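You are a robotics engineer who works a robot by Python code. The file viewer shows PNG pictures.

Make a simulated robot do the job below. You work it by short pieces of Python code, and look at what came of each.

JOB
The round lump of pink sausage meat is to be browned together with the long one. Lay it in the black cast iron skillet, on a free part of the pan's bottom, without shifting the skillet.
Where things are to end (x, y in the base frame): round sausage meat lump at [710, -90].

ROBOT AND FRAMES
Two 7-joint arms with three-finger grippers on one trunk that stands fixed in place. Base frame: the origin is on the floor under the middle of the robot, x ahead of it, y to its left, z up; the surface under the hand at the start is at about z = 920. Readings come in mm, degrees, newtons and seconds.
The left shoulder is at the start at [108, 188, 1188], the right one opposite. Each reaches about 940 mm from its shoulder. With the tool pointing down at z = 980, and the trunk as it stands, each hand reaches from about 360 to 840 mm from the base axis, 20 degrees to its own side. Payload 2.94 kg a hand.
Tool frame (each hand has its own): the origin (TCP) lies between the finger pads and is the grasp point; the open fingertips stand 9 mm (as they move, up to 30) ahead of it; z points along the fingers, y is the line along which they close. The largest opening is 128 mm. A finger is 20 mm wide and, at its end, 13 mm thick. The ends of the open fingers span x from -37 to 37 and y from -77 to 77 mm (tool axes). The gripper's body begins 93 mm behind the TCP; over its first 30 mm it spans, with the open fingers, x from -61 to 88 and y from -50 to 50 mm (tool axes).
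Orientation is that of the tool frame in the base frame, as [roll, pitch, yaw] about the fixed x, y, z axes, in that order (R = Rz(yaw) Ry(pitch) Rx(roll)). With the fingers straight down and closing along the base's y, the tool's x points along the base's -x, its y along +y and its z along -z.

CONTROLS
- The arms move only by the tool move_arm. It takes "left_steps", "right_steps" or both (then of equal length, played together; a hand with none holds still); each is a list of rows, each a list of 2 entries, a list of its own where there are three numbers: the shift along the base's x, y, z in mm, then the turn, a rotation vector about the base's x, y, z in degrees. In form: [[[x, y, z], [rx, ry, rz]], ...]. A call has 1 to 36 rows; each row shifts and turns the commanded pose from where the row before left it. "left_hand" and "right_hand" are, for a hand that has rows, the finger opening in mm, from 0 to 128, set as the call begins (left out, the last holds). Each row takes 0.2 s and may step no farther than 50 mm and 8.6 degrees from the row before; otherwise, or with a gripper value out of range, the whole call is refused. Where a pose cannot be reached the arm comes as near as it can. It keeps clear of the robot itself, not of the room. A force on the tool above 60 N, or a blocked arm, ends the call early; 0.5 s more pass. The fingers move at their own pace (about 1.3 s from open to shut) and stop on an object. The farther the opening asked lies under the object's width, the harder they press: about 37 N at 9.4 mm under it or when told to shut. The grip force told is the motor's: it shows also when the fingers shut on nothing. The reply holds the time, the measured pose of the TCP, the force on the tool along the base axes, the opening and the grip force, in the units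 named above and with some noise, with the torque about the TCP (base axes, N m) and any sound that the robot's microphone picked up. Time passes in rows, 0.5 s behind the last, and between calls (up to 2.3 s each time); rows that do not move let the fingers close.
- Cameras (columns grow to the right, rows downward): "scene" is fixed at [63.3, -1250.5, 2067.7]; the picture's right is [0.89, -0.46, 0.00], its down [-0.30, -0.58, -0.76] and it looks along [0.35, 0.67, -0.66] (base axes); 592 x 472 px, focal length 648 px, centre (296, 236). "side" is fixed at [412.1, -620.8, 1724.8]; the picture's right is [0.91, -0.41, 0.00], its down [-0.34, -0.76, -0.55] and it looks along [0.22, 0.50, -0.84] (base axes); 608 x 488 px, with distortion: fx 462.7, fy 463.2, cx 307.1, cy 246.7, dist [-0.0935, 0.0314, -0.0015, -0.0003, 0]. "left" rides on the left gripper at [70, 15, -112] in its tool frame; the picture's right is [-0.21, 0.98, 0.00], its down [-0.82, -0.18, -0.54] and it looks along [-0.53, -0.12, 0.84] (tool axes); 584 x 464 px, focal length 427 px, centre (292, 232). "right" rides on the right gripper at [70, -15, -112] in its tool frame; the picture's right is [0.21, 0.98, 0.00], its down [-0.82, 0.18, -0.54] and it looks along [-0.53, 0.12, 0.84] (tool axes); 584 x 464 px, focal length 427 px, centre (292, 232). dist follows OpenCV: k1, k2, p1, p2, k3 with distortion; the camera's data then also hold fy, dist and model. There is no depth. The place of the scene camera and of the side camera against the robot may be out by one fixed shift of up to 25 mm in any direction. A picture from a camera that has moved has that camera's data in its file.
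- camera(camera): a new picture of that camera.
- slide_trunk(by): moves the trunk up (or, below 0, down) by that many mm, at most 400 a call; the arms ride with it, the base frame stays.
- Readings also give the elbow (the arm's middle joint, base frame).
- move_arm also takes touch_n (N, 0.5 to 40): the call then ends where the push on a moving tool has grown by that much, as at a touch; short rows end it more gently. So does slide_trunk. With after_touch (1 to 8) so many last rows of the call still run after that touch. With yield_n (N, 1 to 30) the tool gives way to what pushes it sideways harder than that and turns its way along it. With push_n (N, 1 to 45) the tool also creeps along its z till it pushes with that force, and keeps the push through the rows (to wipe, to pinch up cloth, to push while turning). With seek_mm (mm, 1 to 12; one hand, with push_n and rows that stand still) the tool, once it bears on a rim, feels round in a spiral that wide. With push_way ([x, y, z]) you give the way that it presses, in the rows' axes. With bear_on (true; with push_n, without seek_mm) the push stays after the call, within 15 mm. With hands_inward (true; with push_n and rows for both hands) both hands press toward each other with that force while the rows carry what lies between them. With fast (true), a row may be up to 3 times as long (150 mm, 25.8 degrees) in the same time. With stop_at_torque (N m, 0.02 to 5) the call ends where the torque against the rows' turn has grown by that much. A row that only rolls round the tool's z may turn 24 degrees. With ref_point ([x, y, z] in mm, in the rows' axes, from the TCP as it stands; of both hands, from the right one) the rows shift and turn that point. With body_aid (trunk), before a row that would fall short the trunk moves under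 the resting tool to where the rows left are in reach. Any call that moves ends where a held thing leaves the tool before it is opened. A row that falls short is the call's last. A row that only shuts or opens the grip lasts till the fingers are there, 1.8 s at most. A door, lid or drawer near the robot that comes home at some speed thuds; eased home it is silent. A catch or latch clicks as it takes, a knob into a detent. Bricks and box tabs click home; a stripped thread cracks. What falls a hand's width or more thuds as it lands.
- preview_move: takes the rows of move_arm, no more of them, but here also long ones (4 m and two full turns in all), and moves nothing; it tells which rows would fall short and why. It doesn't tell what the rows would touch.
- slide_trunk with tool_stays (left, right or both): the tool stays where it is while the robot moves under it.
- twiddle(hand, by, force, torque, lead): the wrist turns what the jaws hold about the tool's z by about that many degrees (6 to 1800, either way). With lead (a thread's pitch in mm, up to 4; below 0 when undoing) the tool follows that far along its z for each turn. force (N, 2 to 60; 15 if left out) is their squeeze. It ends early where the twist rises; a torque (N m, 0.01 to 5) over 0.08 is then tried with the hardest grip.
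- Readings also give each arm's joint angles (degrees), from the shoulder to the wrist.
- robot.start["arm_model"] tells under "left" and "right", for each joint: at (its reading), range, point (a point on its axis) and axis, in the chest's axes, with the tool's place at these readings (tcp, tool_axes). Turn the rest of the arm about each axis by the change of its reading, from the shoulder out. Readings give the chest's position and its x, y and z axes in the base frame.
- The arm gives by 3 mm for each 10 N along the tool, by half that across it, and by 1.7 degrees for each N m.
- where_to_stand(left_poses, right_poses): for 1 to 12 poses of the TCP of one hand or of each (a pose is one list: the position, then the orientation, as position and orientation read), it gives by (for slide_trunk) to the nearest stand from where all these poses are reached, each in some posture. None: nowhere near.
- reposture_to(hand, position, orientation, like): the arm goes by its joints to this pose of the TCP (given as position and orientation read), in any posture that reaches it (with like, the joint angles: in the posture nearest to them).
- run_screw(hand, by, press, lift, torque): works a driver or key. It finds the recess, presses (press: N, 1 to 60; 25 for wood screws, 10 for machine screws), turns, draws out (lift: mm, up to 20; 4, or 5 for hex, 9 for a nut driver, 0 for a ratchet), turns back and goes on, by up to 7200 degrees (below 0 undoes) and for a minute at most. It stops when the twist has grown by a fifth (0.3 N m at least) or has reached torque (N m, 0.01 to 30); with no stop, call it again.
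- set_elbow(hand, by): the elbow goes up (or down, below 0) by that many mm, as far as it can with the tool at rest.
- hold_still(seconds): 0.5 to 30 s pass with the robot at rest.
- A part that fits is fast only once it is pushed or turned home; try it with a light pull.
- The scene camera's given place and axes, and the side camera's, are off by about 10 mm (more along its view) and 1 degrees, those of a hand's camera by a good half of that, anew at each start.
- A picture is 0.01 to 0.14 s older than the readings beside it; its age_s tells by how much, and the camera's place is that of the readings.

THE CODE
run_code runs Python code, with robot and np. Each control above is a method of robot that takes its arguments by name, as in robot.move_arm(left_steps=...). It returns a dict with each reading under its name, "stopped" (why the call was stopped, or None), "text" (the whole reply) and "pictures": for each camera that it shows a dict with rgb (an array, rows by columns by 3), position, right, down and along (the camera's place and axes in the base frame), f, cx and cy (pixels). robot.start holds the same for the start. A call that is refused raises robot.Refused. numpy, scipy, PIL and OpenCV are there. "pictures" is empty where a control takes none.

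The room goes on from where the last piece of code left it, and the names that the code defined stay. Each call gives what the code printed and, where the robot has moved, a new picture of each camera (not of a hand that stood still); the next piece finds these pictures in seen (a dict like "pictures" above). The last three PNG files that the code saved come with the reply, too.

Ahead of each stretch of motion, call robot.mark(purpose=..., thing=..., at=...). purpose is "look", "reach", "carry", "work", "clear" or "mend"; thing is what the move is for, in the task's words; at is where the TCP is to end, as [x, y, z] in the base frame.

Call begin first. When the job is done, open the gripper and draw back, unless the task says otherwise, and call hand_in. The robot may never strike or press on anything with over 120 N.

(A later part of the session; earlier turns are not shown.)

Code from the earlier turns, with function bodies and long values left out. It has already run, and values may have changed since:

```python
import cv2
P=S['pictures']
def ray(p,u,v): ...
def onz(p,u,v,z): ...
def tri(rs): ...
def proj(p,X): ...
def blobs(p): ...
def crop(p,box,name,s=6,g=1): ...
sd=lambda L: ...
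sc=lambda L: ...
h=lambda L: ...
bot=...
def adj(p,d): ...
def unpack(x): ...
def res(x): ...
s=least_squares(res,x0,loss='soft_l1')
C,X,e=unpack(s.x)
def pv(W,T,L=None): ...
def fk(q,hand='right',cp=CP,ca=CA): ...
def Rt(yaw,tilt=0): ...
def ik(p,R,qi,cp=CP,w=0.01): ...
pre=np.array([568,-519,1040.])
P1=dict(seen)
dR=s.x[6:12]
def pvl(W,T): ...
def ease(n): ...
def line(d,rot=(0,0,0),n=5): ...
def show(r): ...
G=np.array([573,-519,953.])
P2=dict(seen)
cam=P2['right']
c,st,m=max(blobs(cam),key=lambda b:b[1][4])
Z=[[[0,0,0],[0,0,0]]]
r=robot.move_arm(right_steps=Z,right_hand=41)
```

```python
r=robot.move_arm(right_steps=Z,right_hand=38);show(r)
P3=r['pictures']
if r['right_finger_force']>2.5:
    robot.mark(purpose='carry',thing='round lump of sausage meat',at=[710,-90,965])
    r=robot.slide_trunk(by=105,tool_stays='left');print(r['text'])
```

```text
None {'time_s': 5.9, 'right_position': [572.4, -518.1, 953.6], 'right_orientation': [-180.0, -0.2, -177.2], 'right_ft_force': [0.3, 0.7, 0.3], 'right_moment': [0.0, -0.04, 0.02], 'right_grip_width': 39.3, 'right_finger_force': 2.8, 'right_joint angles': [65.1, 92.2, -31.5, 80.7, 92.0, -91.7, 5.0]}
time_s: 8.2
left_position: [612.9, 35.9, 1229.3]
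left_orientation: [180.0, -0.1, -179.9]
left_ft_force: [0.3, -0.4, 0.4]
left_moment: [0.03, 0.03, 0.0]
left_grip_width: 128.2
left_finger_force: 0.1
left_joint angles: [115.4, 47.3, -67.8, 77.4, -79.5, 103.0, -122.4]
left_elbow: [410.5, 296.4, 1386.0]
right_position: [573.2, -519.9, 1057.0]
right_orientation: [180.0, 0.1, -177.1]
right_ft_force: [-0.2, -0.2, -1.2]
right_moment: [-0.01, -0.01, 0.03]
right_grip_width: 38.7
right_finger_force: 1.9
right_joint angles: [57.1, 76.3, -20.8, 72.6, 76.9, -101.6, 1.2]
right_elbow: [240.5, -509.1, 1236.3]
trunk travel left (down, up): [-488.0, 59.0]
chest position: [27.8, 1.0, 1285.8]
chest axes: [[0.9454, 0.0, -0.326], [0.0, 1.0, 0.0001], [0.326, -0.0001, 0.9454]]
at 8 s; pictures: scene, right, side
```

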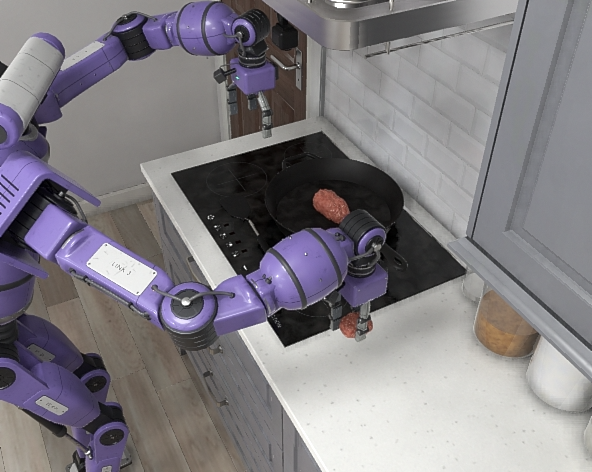

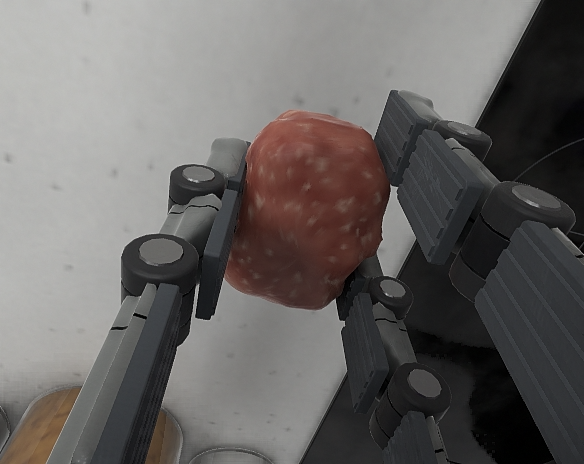

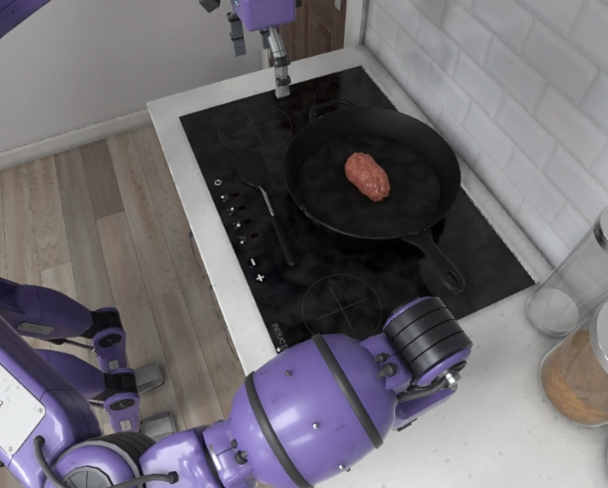

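```python
from scipy.interpolate import PchipInterpolator
P4=dict(seen)
def spline(W,rot,n):
    W=np.array(W,float);u=np.r_[0,np.cumsum(np.linalg.norm(np.diff(W,axis=0),axis=1))];u/=u[-1]
    e_=ease(n);pts=PchipInterpolator(u,W)(e_)
    return [[d.tolist(),(np.array(rot,float)*k).tolist()] for d,k in zip(np.diff(pts,axis=0),np.diff(e_))],pts
pr=np.array(r['right_position'])
rows,pts=spline([pr,[640,-310,1058],[690,-155,1052],[707,-100,1030],[709,-90,992]],(0,0,15),17)
print(max(np.linalg.norm(x[0]) for x in rows))
for p in pts:print(p,round(np.linalg.norm(p[:2]-e[:2])))
print(robot.preview_move(right_steps=rows+[[[0,0,-32],[0,0,0]]])['text'])
CP2=np.array(r['chest position']);CA2=np.array(r['chest axes']).T
fk.__defaults__=('right',CP2,CA2)
qq=np.array(r['right_joint angles'])
for p,k in zip(pts,ease(17)):
    qq,er=ik(p,Rt(3+15*k),qq,cp=CP2)
    J=fk(qq)[2];a,b=J[4],J[5];f=np.array([613,-41,1240.]);t=np.clip((f-a)@(b-a)/((b-a)@(b-a)),0,1)
    print(qq,round(er,1),J[3],round(np.linalg.norm(a+t*(b-a)-f)),round(t,2))
```

```text
42.98127416937263
[ 573.2 -519.9 1057. ] 510
[ 574.7 -515.3 1057.1] 505
[ 578.8 -502.2 1057.2] 492
[ 585.2 -481.8 1057.5] 471
[ 593.7 -455.2 1057.7] 443
[ 603.7 -423.6 1057.8] 410
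[ 615.1 -388.  1057.9] 374
[ 627.3 -349.6 1058. ] 334
[ 640.2 -309.5 1058. ] 293
[ 653.4 -268.6 1057.6] 251
[ 666.5 -228.2 1056.4] 211
[ 678.9 -189.8 1054.5] 173
[ 690. -155. 1052.] 140
[ 700.8 -121.  1043.7] 111
[ 707.  -100.2 1030.3] 95
[ 708.5  -92.8 1013.1] 91
[709.  -90.2 997.8] 89
[709. -90. 992.] 89
every row is in reach
[  57.    76.4  -20.8   72.5   76.9 -101.5    0.9] 0.0 [ 241.2 -512.2 1234.9] 484 1.0
[  57.3   76.1  -21.    72.9   76.8 -101.7    1.4] 0.0 [ 242.8 -511.2 1234.1] 479 1.0
[  58.    75.3  -21.4   74.    76.4 -102.1    2.7] 0.0 [ 247.4 -508.3 1231.7] 466 1.0
[  59.3   73.9  -22.1   75.4   75.9 -102.9    4.7] 0.0 [ 255.2 -503.1 1228.1] 445 1.0
[  61.2   71.9  -23.2   77.    75.2 -103.8    7.1] 0.0 [ 266.5 -495.1 1223.4] 418 1.0
[  63.5   69.3  -24.5   78.4   74.2 -104.9    9.7] 0.0 [ 281. -484. 1218.] 387 1.0
[  66.2   66.1  -26.2   79.3   73.  -105.9   12.4] 0.0 [ 298.3 -469.2 1212.5] 351 1.0
[  69.2   62.4  -28.1   79.4   71.7 -106.9   14.8] 0.0 [ 317.7 -450.6 1207.7] 314 1.0
[  72.4   58.3  -30.1   78.7   70.3 -107.7   16.9] 0.0 [ 338.  -428.4 1204.1] 276 1.0
[  75.6   54.   -32.2   77.1   68.8 -108.1   18.4] 0.0 [ 358.1 -402.7 1202.1] 238 1.0
[  78.7   49.4  -34.3   74.5   67.3 -108.    19.5] 0.0 [ 376.9 -374.5 1201.9] 202 1.0
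[  81.7   45.   -36.2   71.1   65.9 -107.6   19.9] 0.0 [ 393.  -345.3 1203.3] 171 1.0
[  84.4   40.8  -37.9   67.2   64.6 -106.7   19.8] 0.0 [ 405.9 -316.8 1206.1] 146 0.94
[  86.7   36.4  -39.6   62.4   63.2 -105.1   19.2] 0.0 [ 416.2 -286.6 1207.8] 121 0.84
[  87.6   33.4  -40.8   58.9   62.2 -103.2   18.3] 0.0 [ 420.5 -267.3 1205.6] 104 0.79
[  87.    32.1  -41.6   57.5   61.5 -101.5   17.5] 0.0 [ 420.2 -260.4 1198.9] 97 0.78
[  86.2   31.4  -42.1   56.7   60.9 -100.    16.8] 0.0 [ 419.  -257.4 1192.4] 96 0.78
[ 85.9  31.2 -42.3  56.4  60.8 -99.5  16.6] 0.0 [ 418.4 -256.8 1189.9] 97 0.79
at 8 s; pictures: scene, side
```

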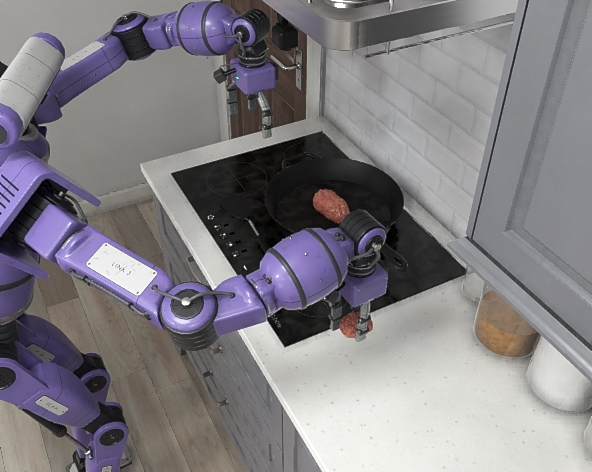

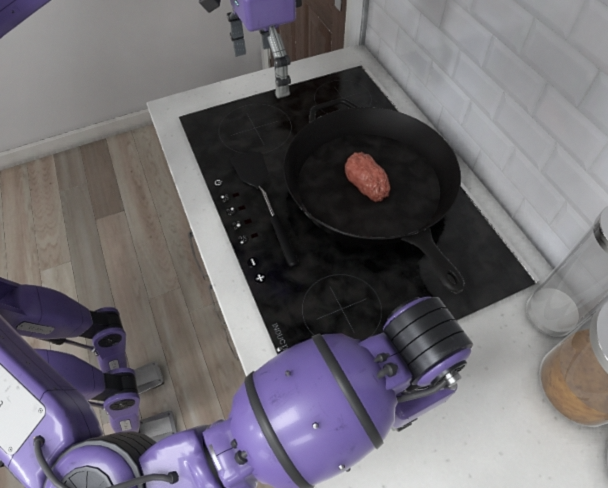

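```python
rc=robot.camera(camera='right');print(rc['text'])
def flow(a,b):
    ga,gb=[cv2.cvtColor(x['rgb'],cv2.COLOR_RGB2GRAY) for x in (a,b)]
    m=cv2.erode(max(blobs(a),key=lambda b:b[1][4])[2].astype(np.uint8),np.ones((25,25),np.uint8))
    p=cv2.goodFeaturesToTrack(ga,30,.05,8,mask=m);q,ok,_=cv2.calcOpticalFlowPyrLK(ga,gb,p,None)
    p,q=p[:,0],q[:,0];return np.median(q-p,0),round(float(q.std(0).sum()/p.std(0).sum()),4)
if 'right' in P3: print(flow(P3['right'],P4['right']))
print(flow(P4['right'],rc['pictures']['right']))
```

```text
taken
(array([-0.1, -0.2], dtype=float32), 1.0006)
at 8 s; pictures: none, as the robot has not moved
```

```python
robot.mark(purpose='carry',thing='round lump of sausage meat',at=[710,-90,965])
r=robot.move_arm(right_steps=rows);print(r['text'])
```

```text
time_s: 12.0
left_position: [614.4, 36.3, 1229.8]
left_orientation: [180.0, 0.0, -179.9]
left_ft_force: [0.3, 0.3, 0.2]
left_moment: [-0.03, 0.03, 0.02]
left_grip_width: 128.2
left_finger_force: 0.0
left_joint angles: [115.6, 47.3, -67.7, 77.5, -79.5, 103.1, -122.3]
left_elbow: [410.5, 296.4, 1386.0]
right_position: [708.2, -89.1, 992.4]
right_orientation: [-179.9, 0.2, -162.3]
right_ft_force: [0.1, -0.6, -1.0]
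right_moment: [0.04, 0.03, -0.01]
right_grip_width: 38.7
right_finger_force: 2.4
right_joint angles: [87.6, 32.4, -46.6, 56.4, 64.7, -97.6, 18.1]
right_elbow: [418.9, -263.2, 1198.0]
right joints allow a turn about the tool's z of: [160.0, -140.0]
trunk travel left (down, up): [-488.0, 59.0]
chest position: [28.1, 0.2, 1284.3]
chest axes: [[0.9448, 0.0001, -0.3278], [0.0, 1.0, 0.0001], [0.3278, -0.0001, 0.9448]]
at 12 s; pictures: scene, right, side
```

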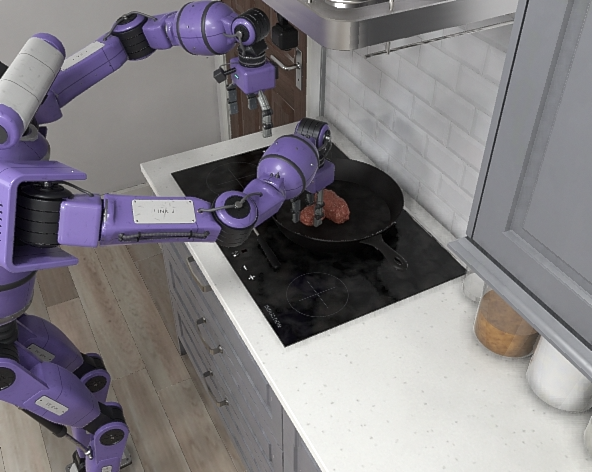

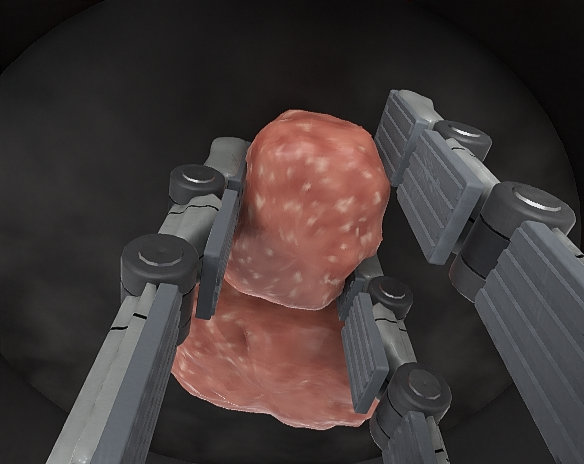

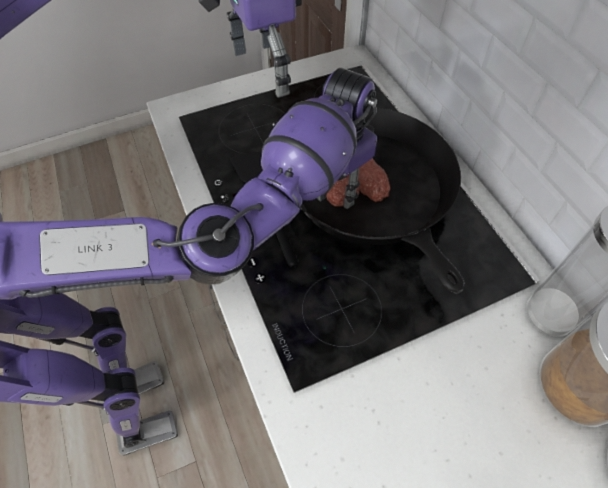

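```python
P5=dict(seen);print(flow(P4['right'],P5['right']))
crop(P5['right'],(0,0,584,464),'c1.png',2,0.5)
crop(P5['side'],(270,80,490,300),'c2.png',5,0.6)
```

```text
(array([ -39.5, -262. ], dtype=float32), 5.7417)
at 12 s; pictures: c1.png, c2.png
```

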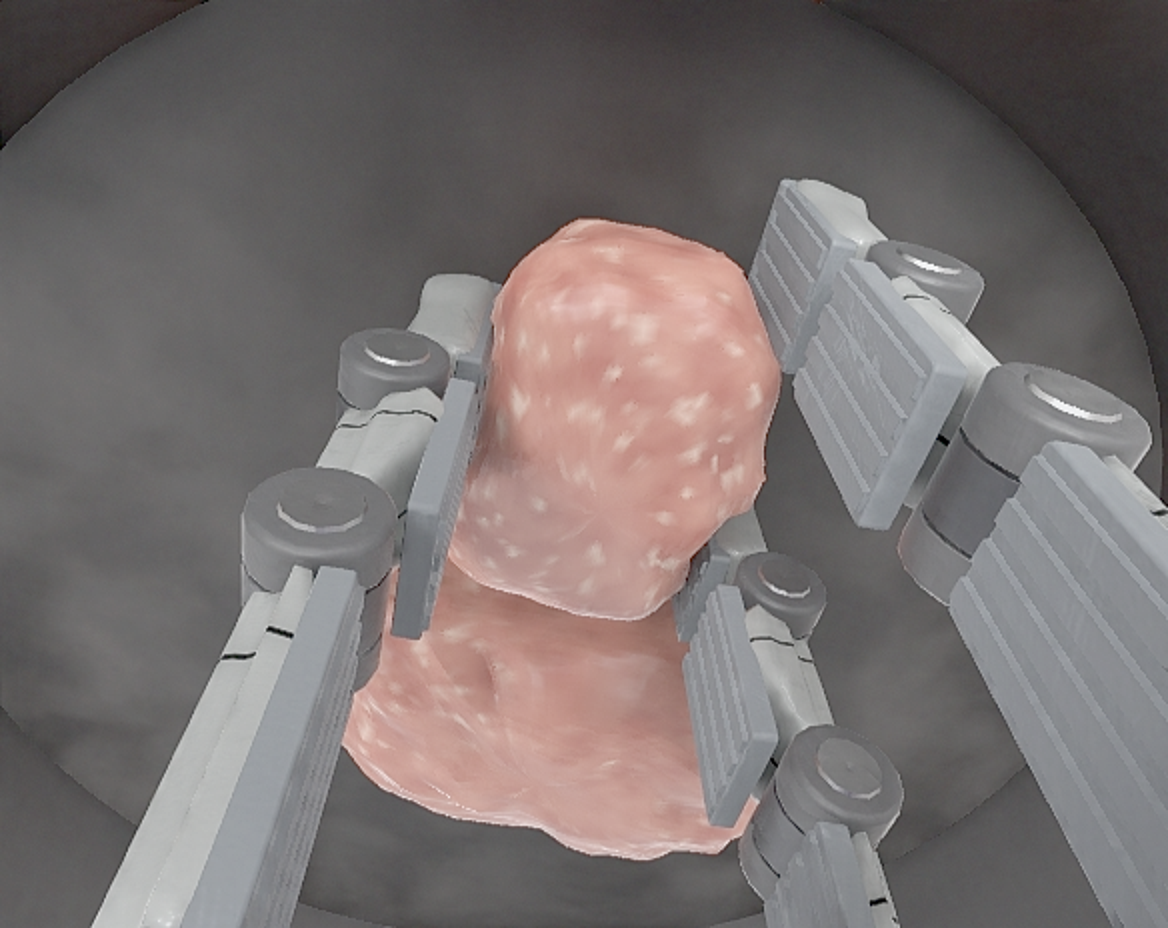

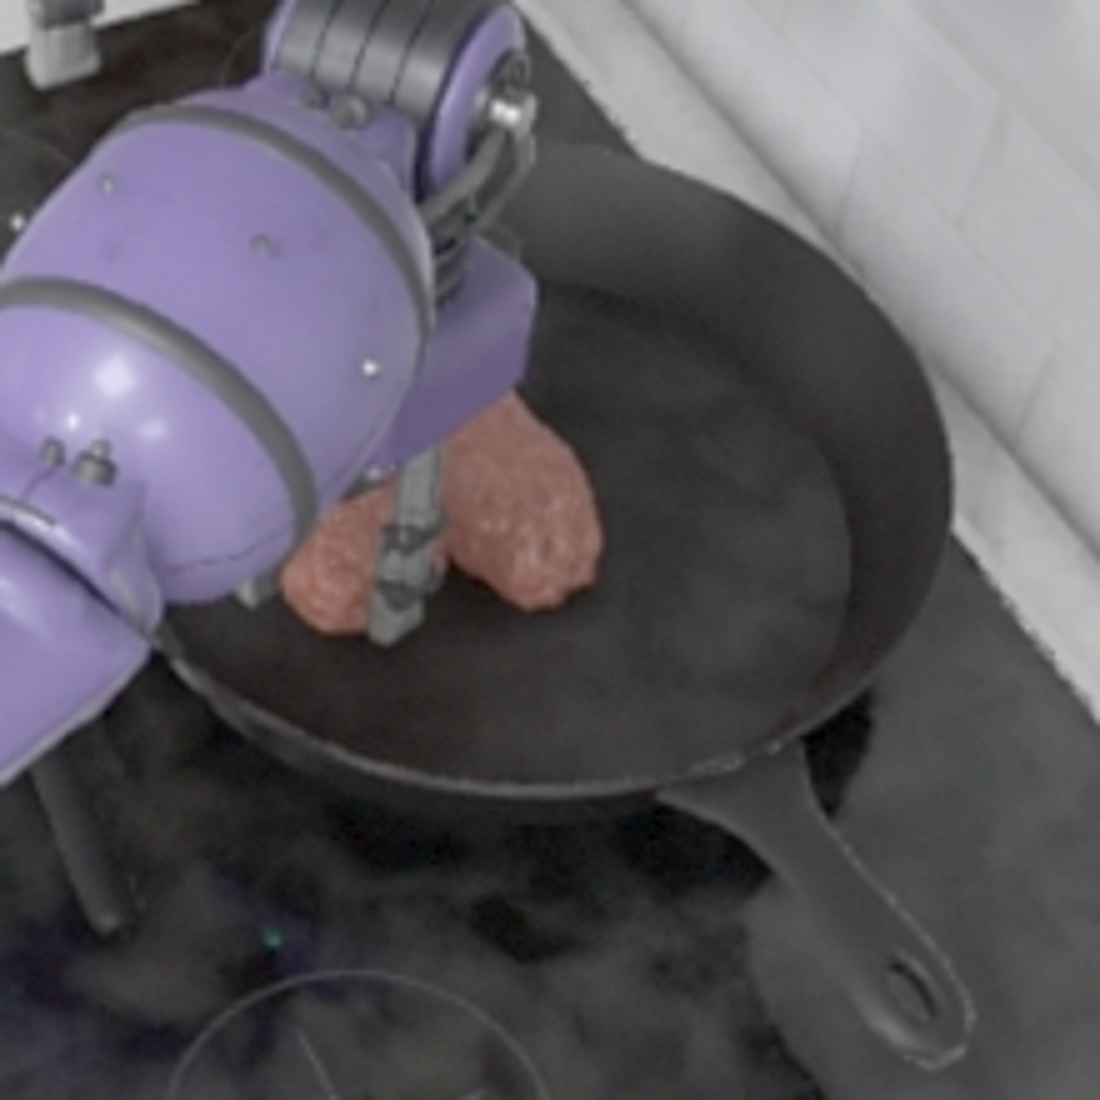

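```python
B=h([(2,148),(100,60),(205,2),(822,2),(930,68),(1040,168),(1120,288),(1160,410),(1025,768),(900,855),(760,916),(310,908),(130,820),(5,715)])
def circ(pts):
    A=np.c_[2*pts[:,:2],np.ones(len(pts))];x=np.linalg.lstsq(A,(pts[:,:2]**2).sum(1),rcond=None)[0];R=np.sqrt(x[2]+x[:2]@x[:2])
    return np.r_[x[:2],R,np.std(np.linalg.norm(pts[:,:2]-x[:2],axis=1))]
for z in (924,928,932,936):
    print(z,[circ(np.array([onz(c,*uv,z) for uv in L])) for c,L in((P5['right'],B),(adj(P5['right'],dR),B),(P['left'],bot['left']),(C['left'],bot['left']),(C['side'],bot['side']))])
print([onz(P5['right'],*uv,958) for uv in h([(343,742),(400,797),(530,828),(640,859),(725,852),(395,575)])])
```

```text
924 [array([802.1, -50.7, 169. ,   0.7]), array([803. , -53. , 167.2,   0.6]), array([797.7, -62.5, 160.5,   0.5]), array([799.7, -62.3, 161.7,   0.6]), array([798. , -49.8, 160.5,   1.6])]
928 [array([798.6, -52.3, 165.2,   0.6]), array([799.6, -54.7, 163.5,   0.6]), array([795.2, -61.4, 159. ,   0.5]), array([797.2, -61.2, 160.1,   0.6]), array([796. , -52.7, 159.7,   1.6])]
932 [array([795.1, -54. , 161.5,   0.6]), array([796.1, -56.3, 159.7,   0.6]), array([792.8, -60.3, 157.5,   0.5]), array([794.7, -60.1, 158.6,   0.6]), array([793.9, -55.5, 158.9,   1.6])]
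936 [array([791.7, -55.6, 157.8,   0.6]), array([792.6, -57.9, 156. ,   0.6]), array([790.3, -59.2, 155.9,   0.5]), array([792.3, -59.1, 157. ,   0.5]), array([791.9, -58.4, 158.1,   1.6])]
[array([832.6, -88.9, 958. ]), array([846.1, -67.1, 958. ]), array([840.5, -29.8, 958. ]), array([837.5,   4.9, 958. ]), array([822.3,  24.4, 958. ]), array([773.9, -99.5, 958. ])]
at 12 s; pictures: none, as the robot has not moved
```

```python
robot.mark(purpose='carry',thing='round lump of sausage meat',at=[709,-90,965])
r=robot.move_arm(right_steps=[[[0.1,-0.1,-d],[0,0,0]] for d in (4,5,5,4,3,2.5,2,2)],touch_n=2.5);show(r)
```

```text
None {'time_s': 14.1, 'right_position': [710.8, -90.9, 965.2], 'right_orientation': [-179.9, 0.2, -162.3], 'right_ft_force': [1.2, 0.4, -0.5], 'right_moment': [0.01, 0.02, 0.0], 'right_grip_width': 38.7, 'right_finger_force': 3.0, 'right_joint angles': [86.5, 31.9, -48.7, 54.7, 65.0, -94.4, 17.4]}
at 14 s; pictures: scene, right, side
```

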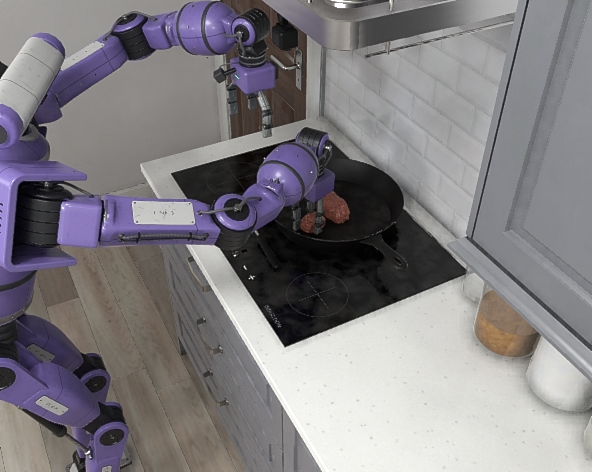

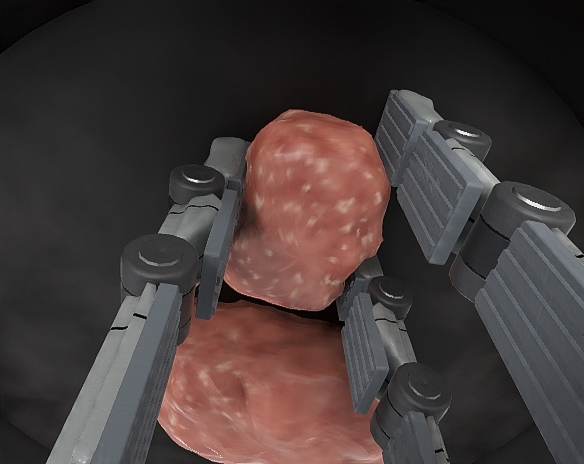

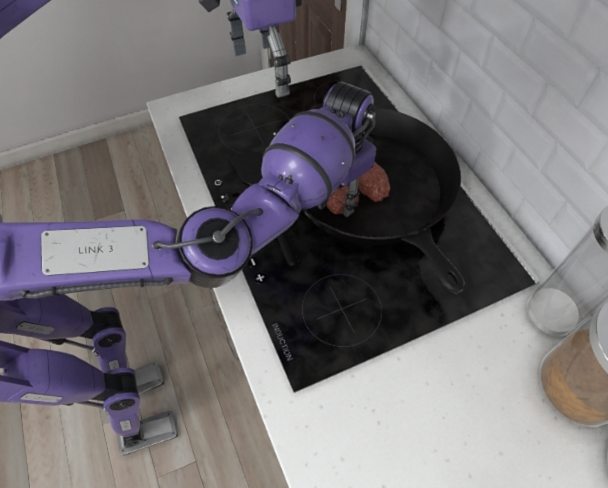

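```python
P6=dict(seen)
def flow2(a,b,box):
    ga,gb=[cv2.cvtColor(x['rgb'],cv2.COLOR_RGB2GRAY).astype(np.float32)[box[1]:box[3],box[0]:box[2]] for x in (a,b)]
    cc,Wm=cv2.findTransformECC(ga,gb,np.eye(2,3,dtype=np.float32),cv2.MOTION_AFFINE)
    c=np.array([ga.shape[1]/2,ga.shape[0]/2,1]);return round(cc,3),(Wm@c-c[:2]).round(2).tolist(),round(float(np.sqrt(np.linalg.det(Wm[:,:2]))),4)
box=(255,130,370,290)
print(flow2(P4['right'],P5['right'],box),flow2(P5['right'],P6['right'],box))
crop(P6['right'],(0,0,584,464),'c1.png',2,0.5)
crop(P6['side'],(300,140,420,250),'c2.png',8,0.6)
crop(P6['scene'],(275,175,365,255),'c3.png',10,0.6)
```

```text
(0.756, [1.43, 0.93], 0.9724) (0.921, [0.14, 0.93], 1.0013)
at 14 s; pictures: c1.png, c2.png, c3.png
```

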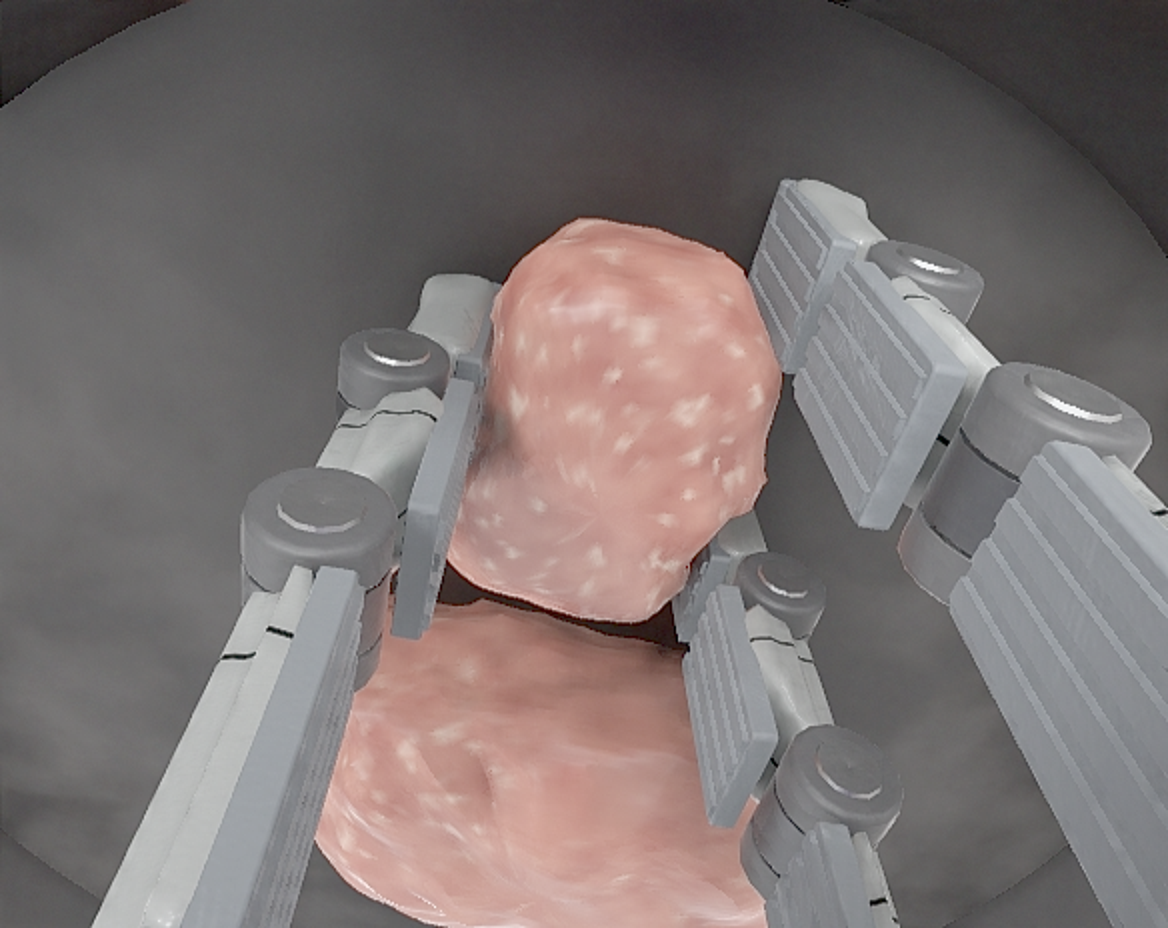

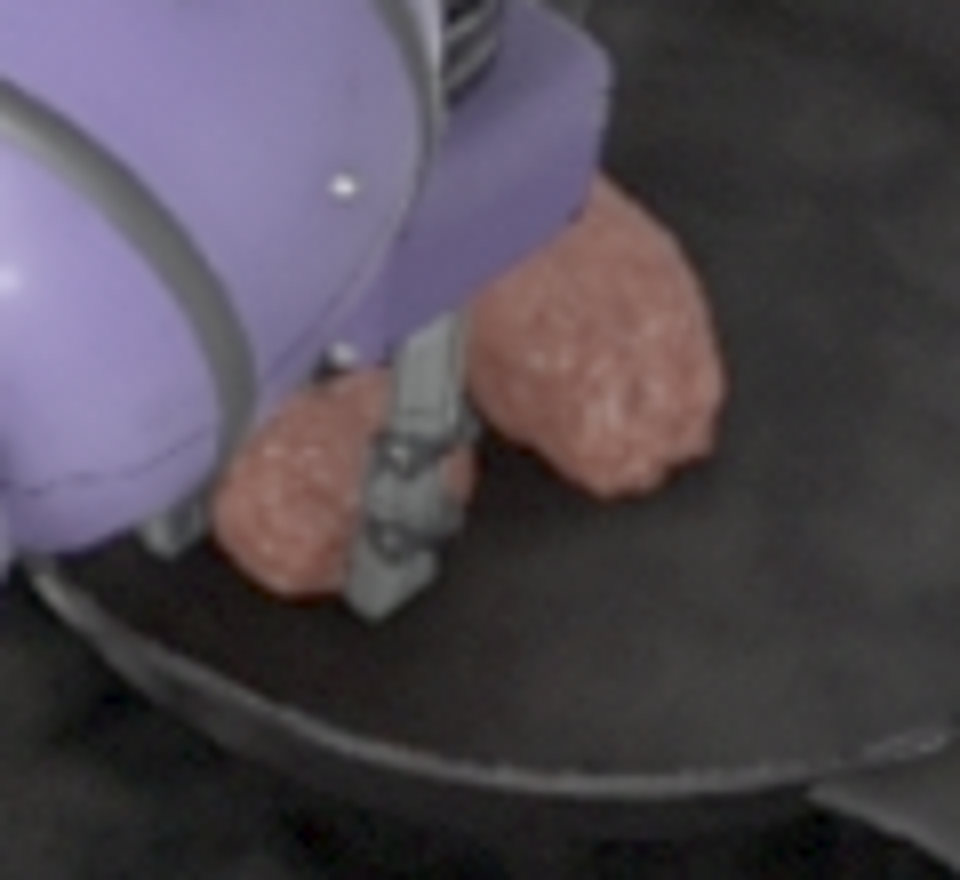

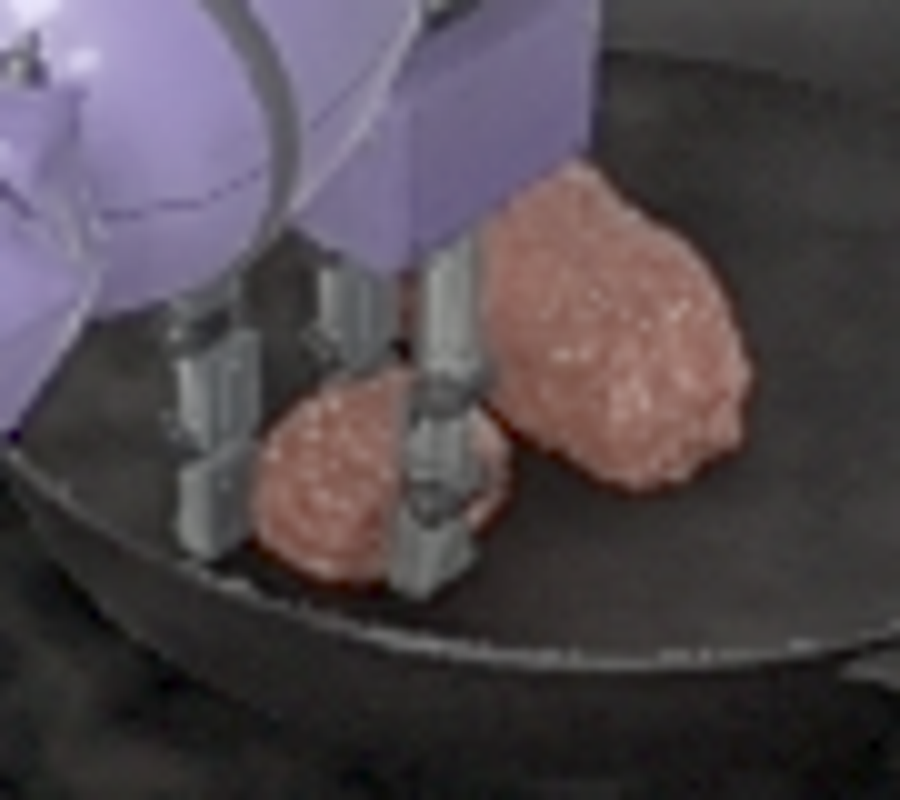

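```python
pr=np.array(r['right_position']);end=[645,-250,1105]
rows,pts=spline([pr,pr+[0,0,25],pr+[0,-1,50],[698,-125,1062],end],(0,0,0),12)
t=robot.preview_move(right_steps=rows)['text'];print(t);print(pts)
if t.startswith('every'):
    robot.mark(purpose='clear',thing='round lump of sausage meat',at=end)
    r=robot.move_arm(right_steps=Z,right_hand=72);show(r)
    if r['right_grip_width']>66:
        r=robot.move_arm(right_steps=rows);print(r['text'])
```

```text
every row is in reach
[[ 710.8  -90.9  965.2]
 [ 710.8  -90.9  970.1]
 [ 710.8  -90.9  983.8]
 [ 710.8  -91.3 1004.8]
 [ 709.5  -96.  1029. ]
 [ 702.1 -114.8 1053.6]
 [ 693.3 -136.6 1069.8]
 [ 683.6 -160.2 1083.2]
 [ 673.1 -185.2 1093.8]
 [ 662.7 -209.3 1100.7]
 [ 653.7 -230.1 1104. ]
 [ 647.4 -244.6 1104.9]
 [ 645.  -250.  1105. ]]
None {'time_s': 15.1, 'right_position': [710.2, -89.5, 966.1], 'right_orientation': [-179.9, 0.1, -161.7], 'right_ft_force': [0.1, 0.4, -0.4], 'right_moment': [-0.01, 0.0, -0.01], 'right_grip_width': 72.3, 'right_finger_force': 0.2, 'right_joint angles': [86.5, 31.9, -48.7, 54.7, 65.0, -94.3, 16.8]}
time_s: 17.8
left_position: [614.3, 36.5, 1229.8]
left_orientation: [180.0, 0.0, -179.9]
left_ft_force: [-0.1, 0.0, 1.0]
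left_moment: [0.01, 0.02, 0.03]
left_grip_width: 128.2
left_finger_force: 0.0
left_joint angles: [115.6, 47.3, -67.7, 77.5, -79.5, 103.1, -122.3]
left_elbow: [414.7, 294.6, 1384.9]
right_position: [644.7, -251.2, 1104.9]
right_orientation: [179.9, 0.2, -161.7]
right_ft_force: [0.0, -0.6, -0.2]
right_moment: [0.02, -0.02, 0.02]
right_grip_width: 72.3
right_finger_force: 0.0
right_joint angles: [85.8, 60.8, -46.0, 80.4, 81.8, -104.2, 17.7]
right_elbow: [362.3, -416.7, 1264.1]
right joints allow a turn about the tool's z of: [150.0, -190.0]
trunk travel left (down, up): [-488.0, 59.0]
chest position: [28.0, 0.3, 1284.3]
chest axes: [[0.9448, 0.0001, -0.3277], [-0.0001, 1.0, 0.0001], [0.3277, -0.0001, 0.9448]]
at 18 s; pictures: scene, right, side
```

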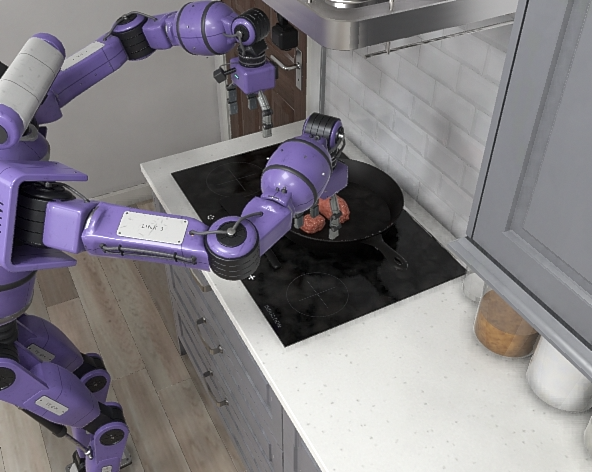

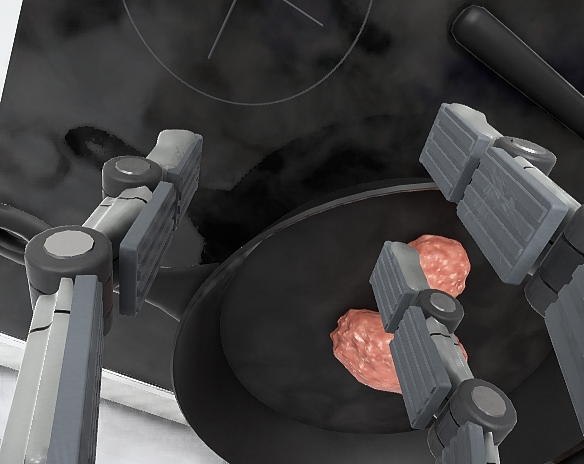

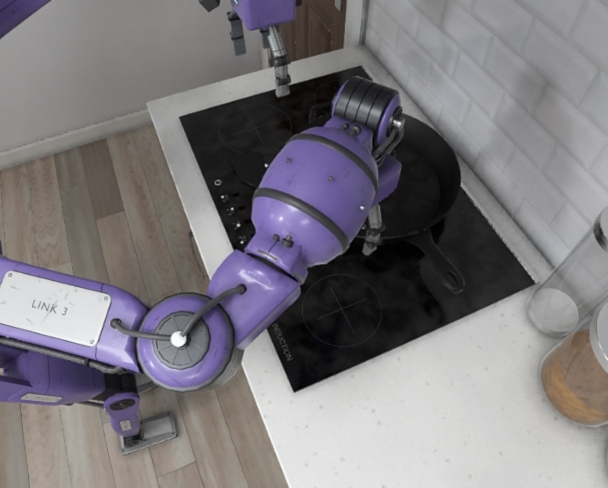

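```python
L=robot.camera(camera='left')['pictures']['left'];La=adj(L,s.x[12:18])
for c,st,m in blobs(L):print(c,st,onz(La,*c,953),onz(La,*c,959))
print('long before',onz(C['left'],244.3,242.2,959))
print('handle shift px',flow2(P['side'],seen['side'],(420,240,480,300)))
crop(L,(0,0,584,464),'c1.png',2,0.8)
```

```text
[188.1 183.1] [ 157  149   63   68 2981] [709.9 -93.2 953. ] [707.3 -91.  959. ]
[244.4 242.3] [ 187  204  116   76 6179] [792.1 -56.9 953. ] [788.3 -55.2 959. ]
long before [787.4 -54.9 959. ]
handle shift px (0.918, [0.03, -0.23], 1.0105)
at 18 s; pictures: c1.png
```

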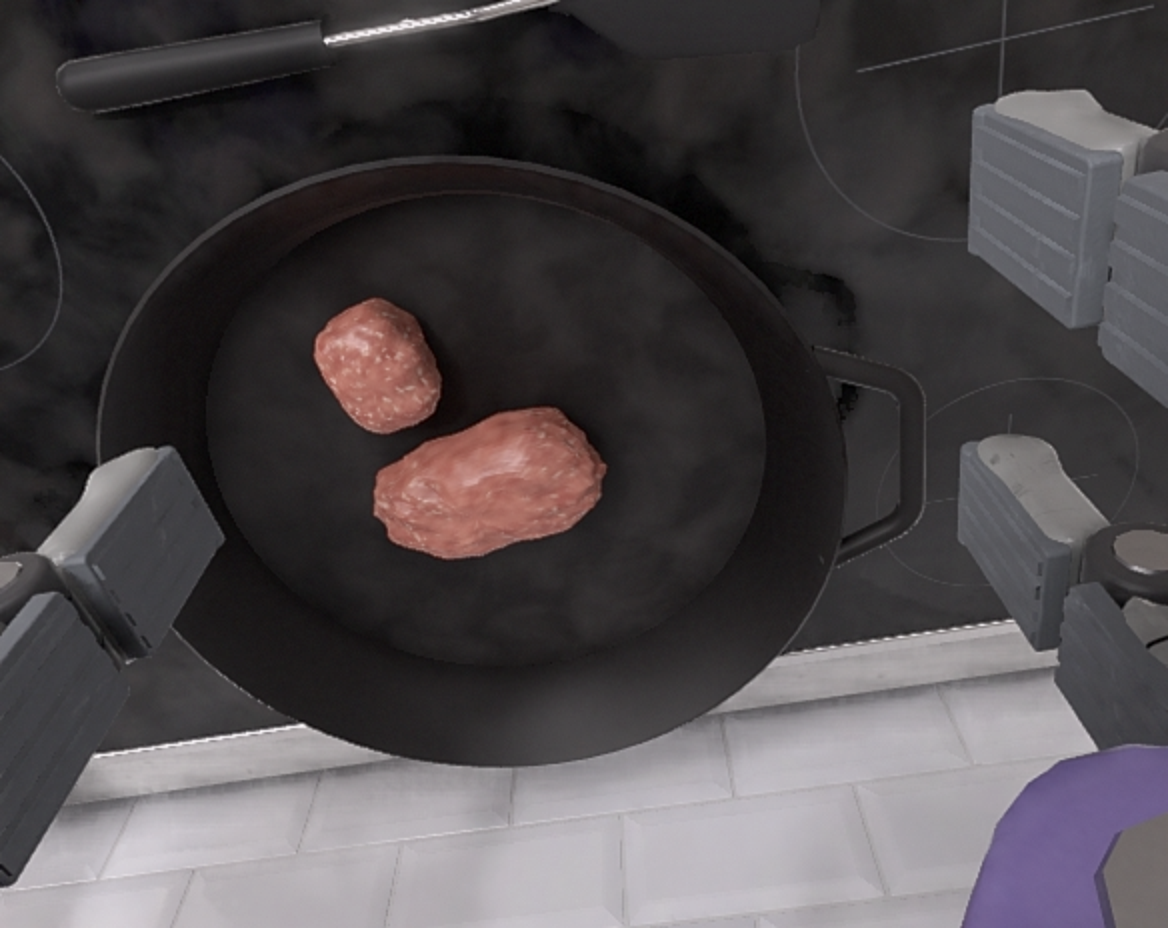

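Request:
hand_in()

```text
Handed in.
```

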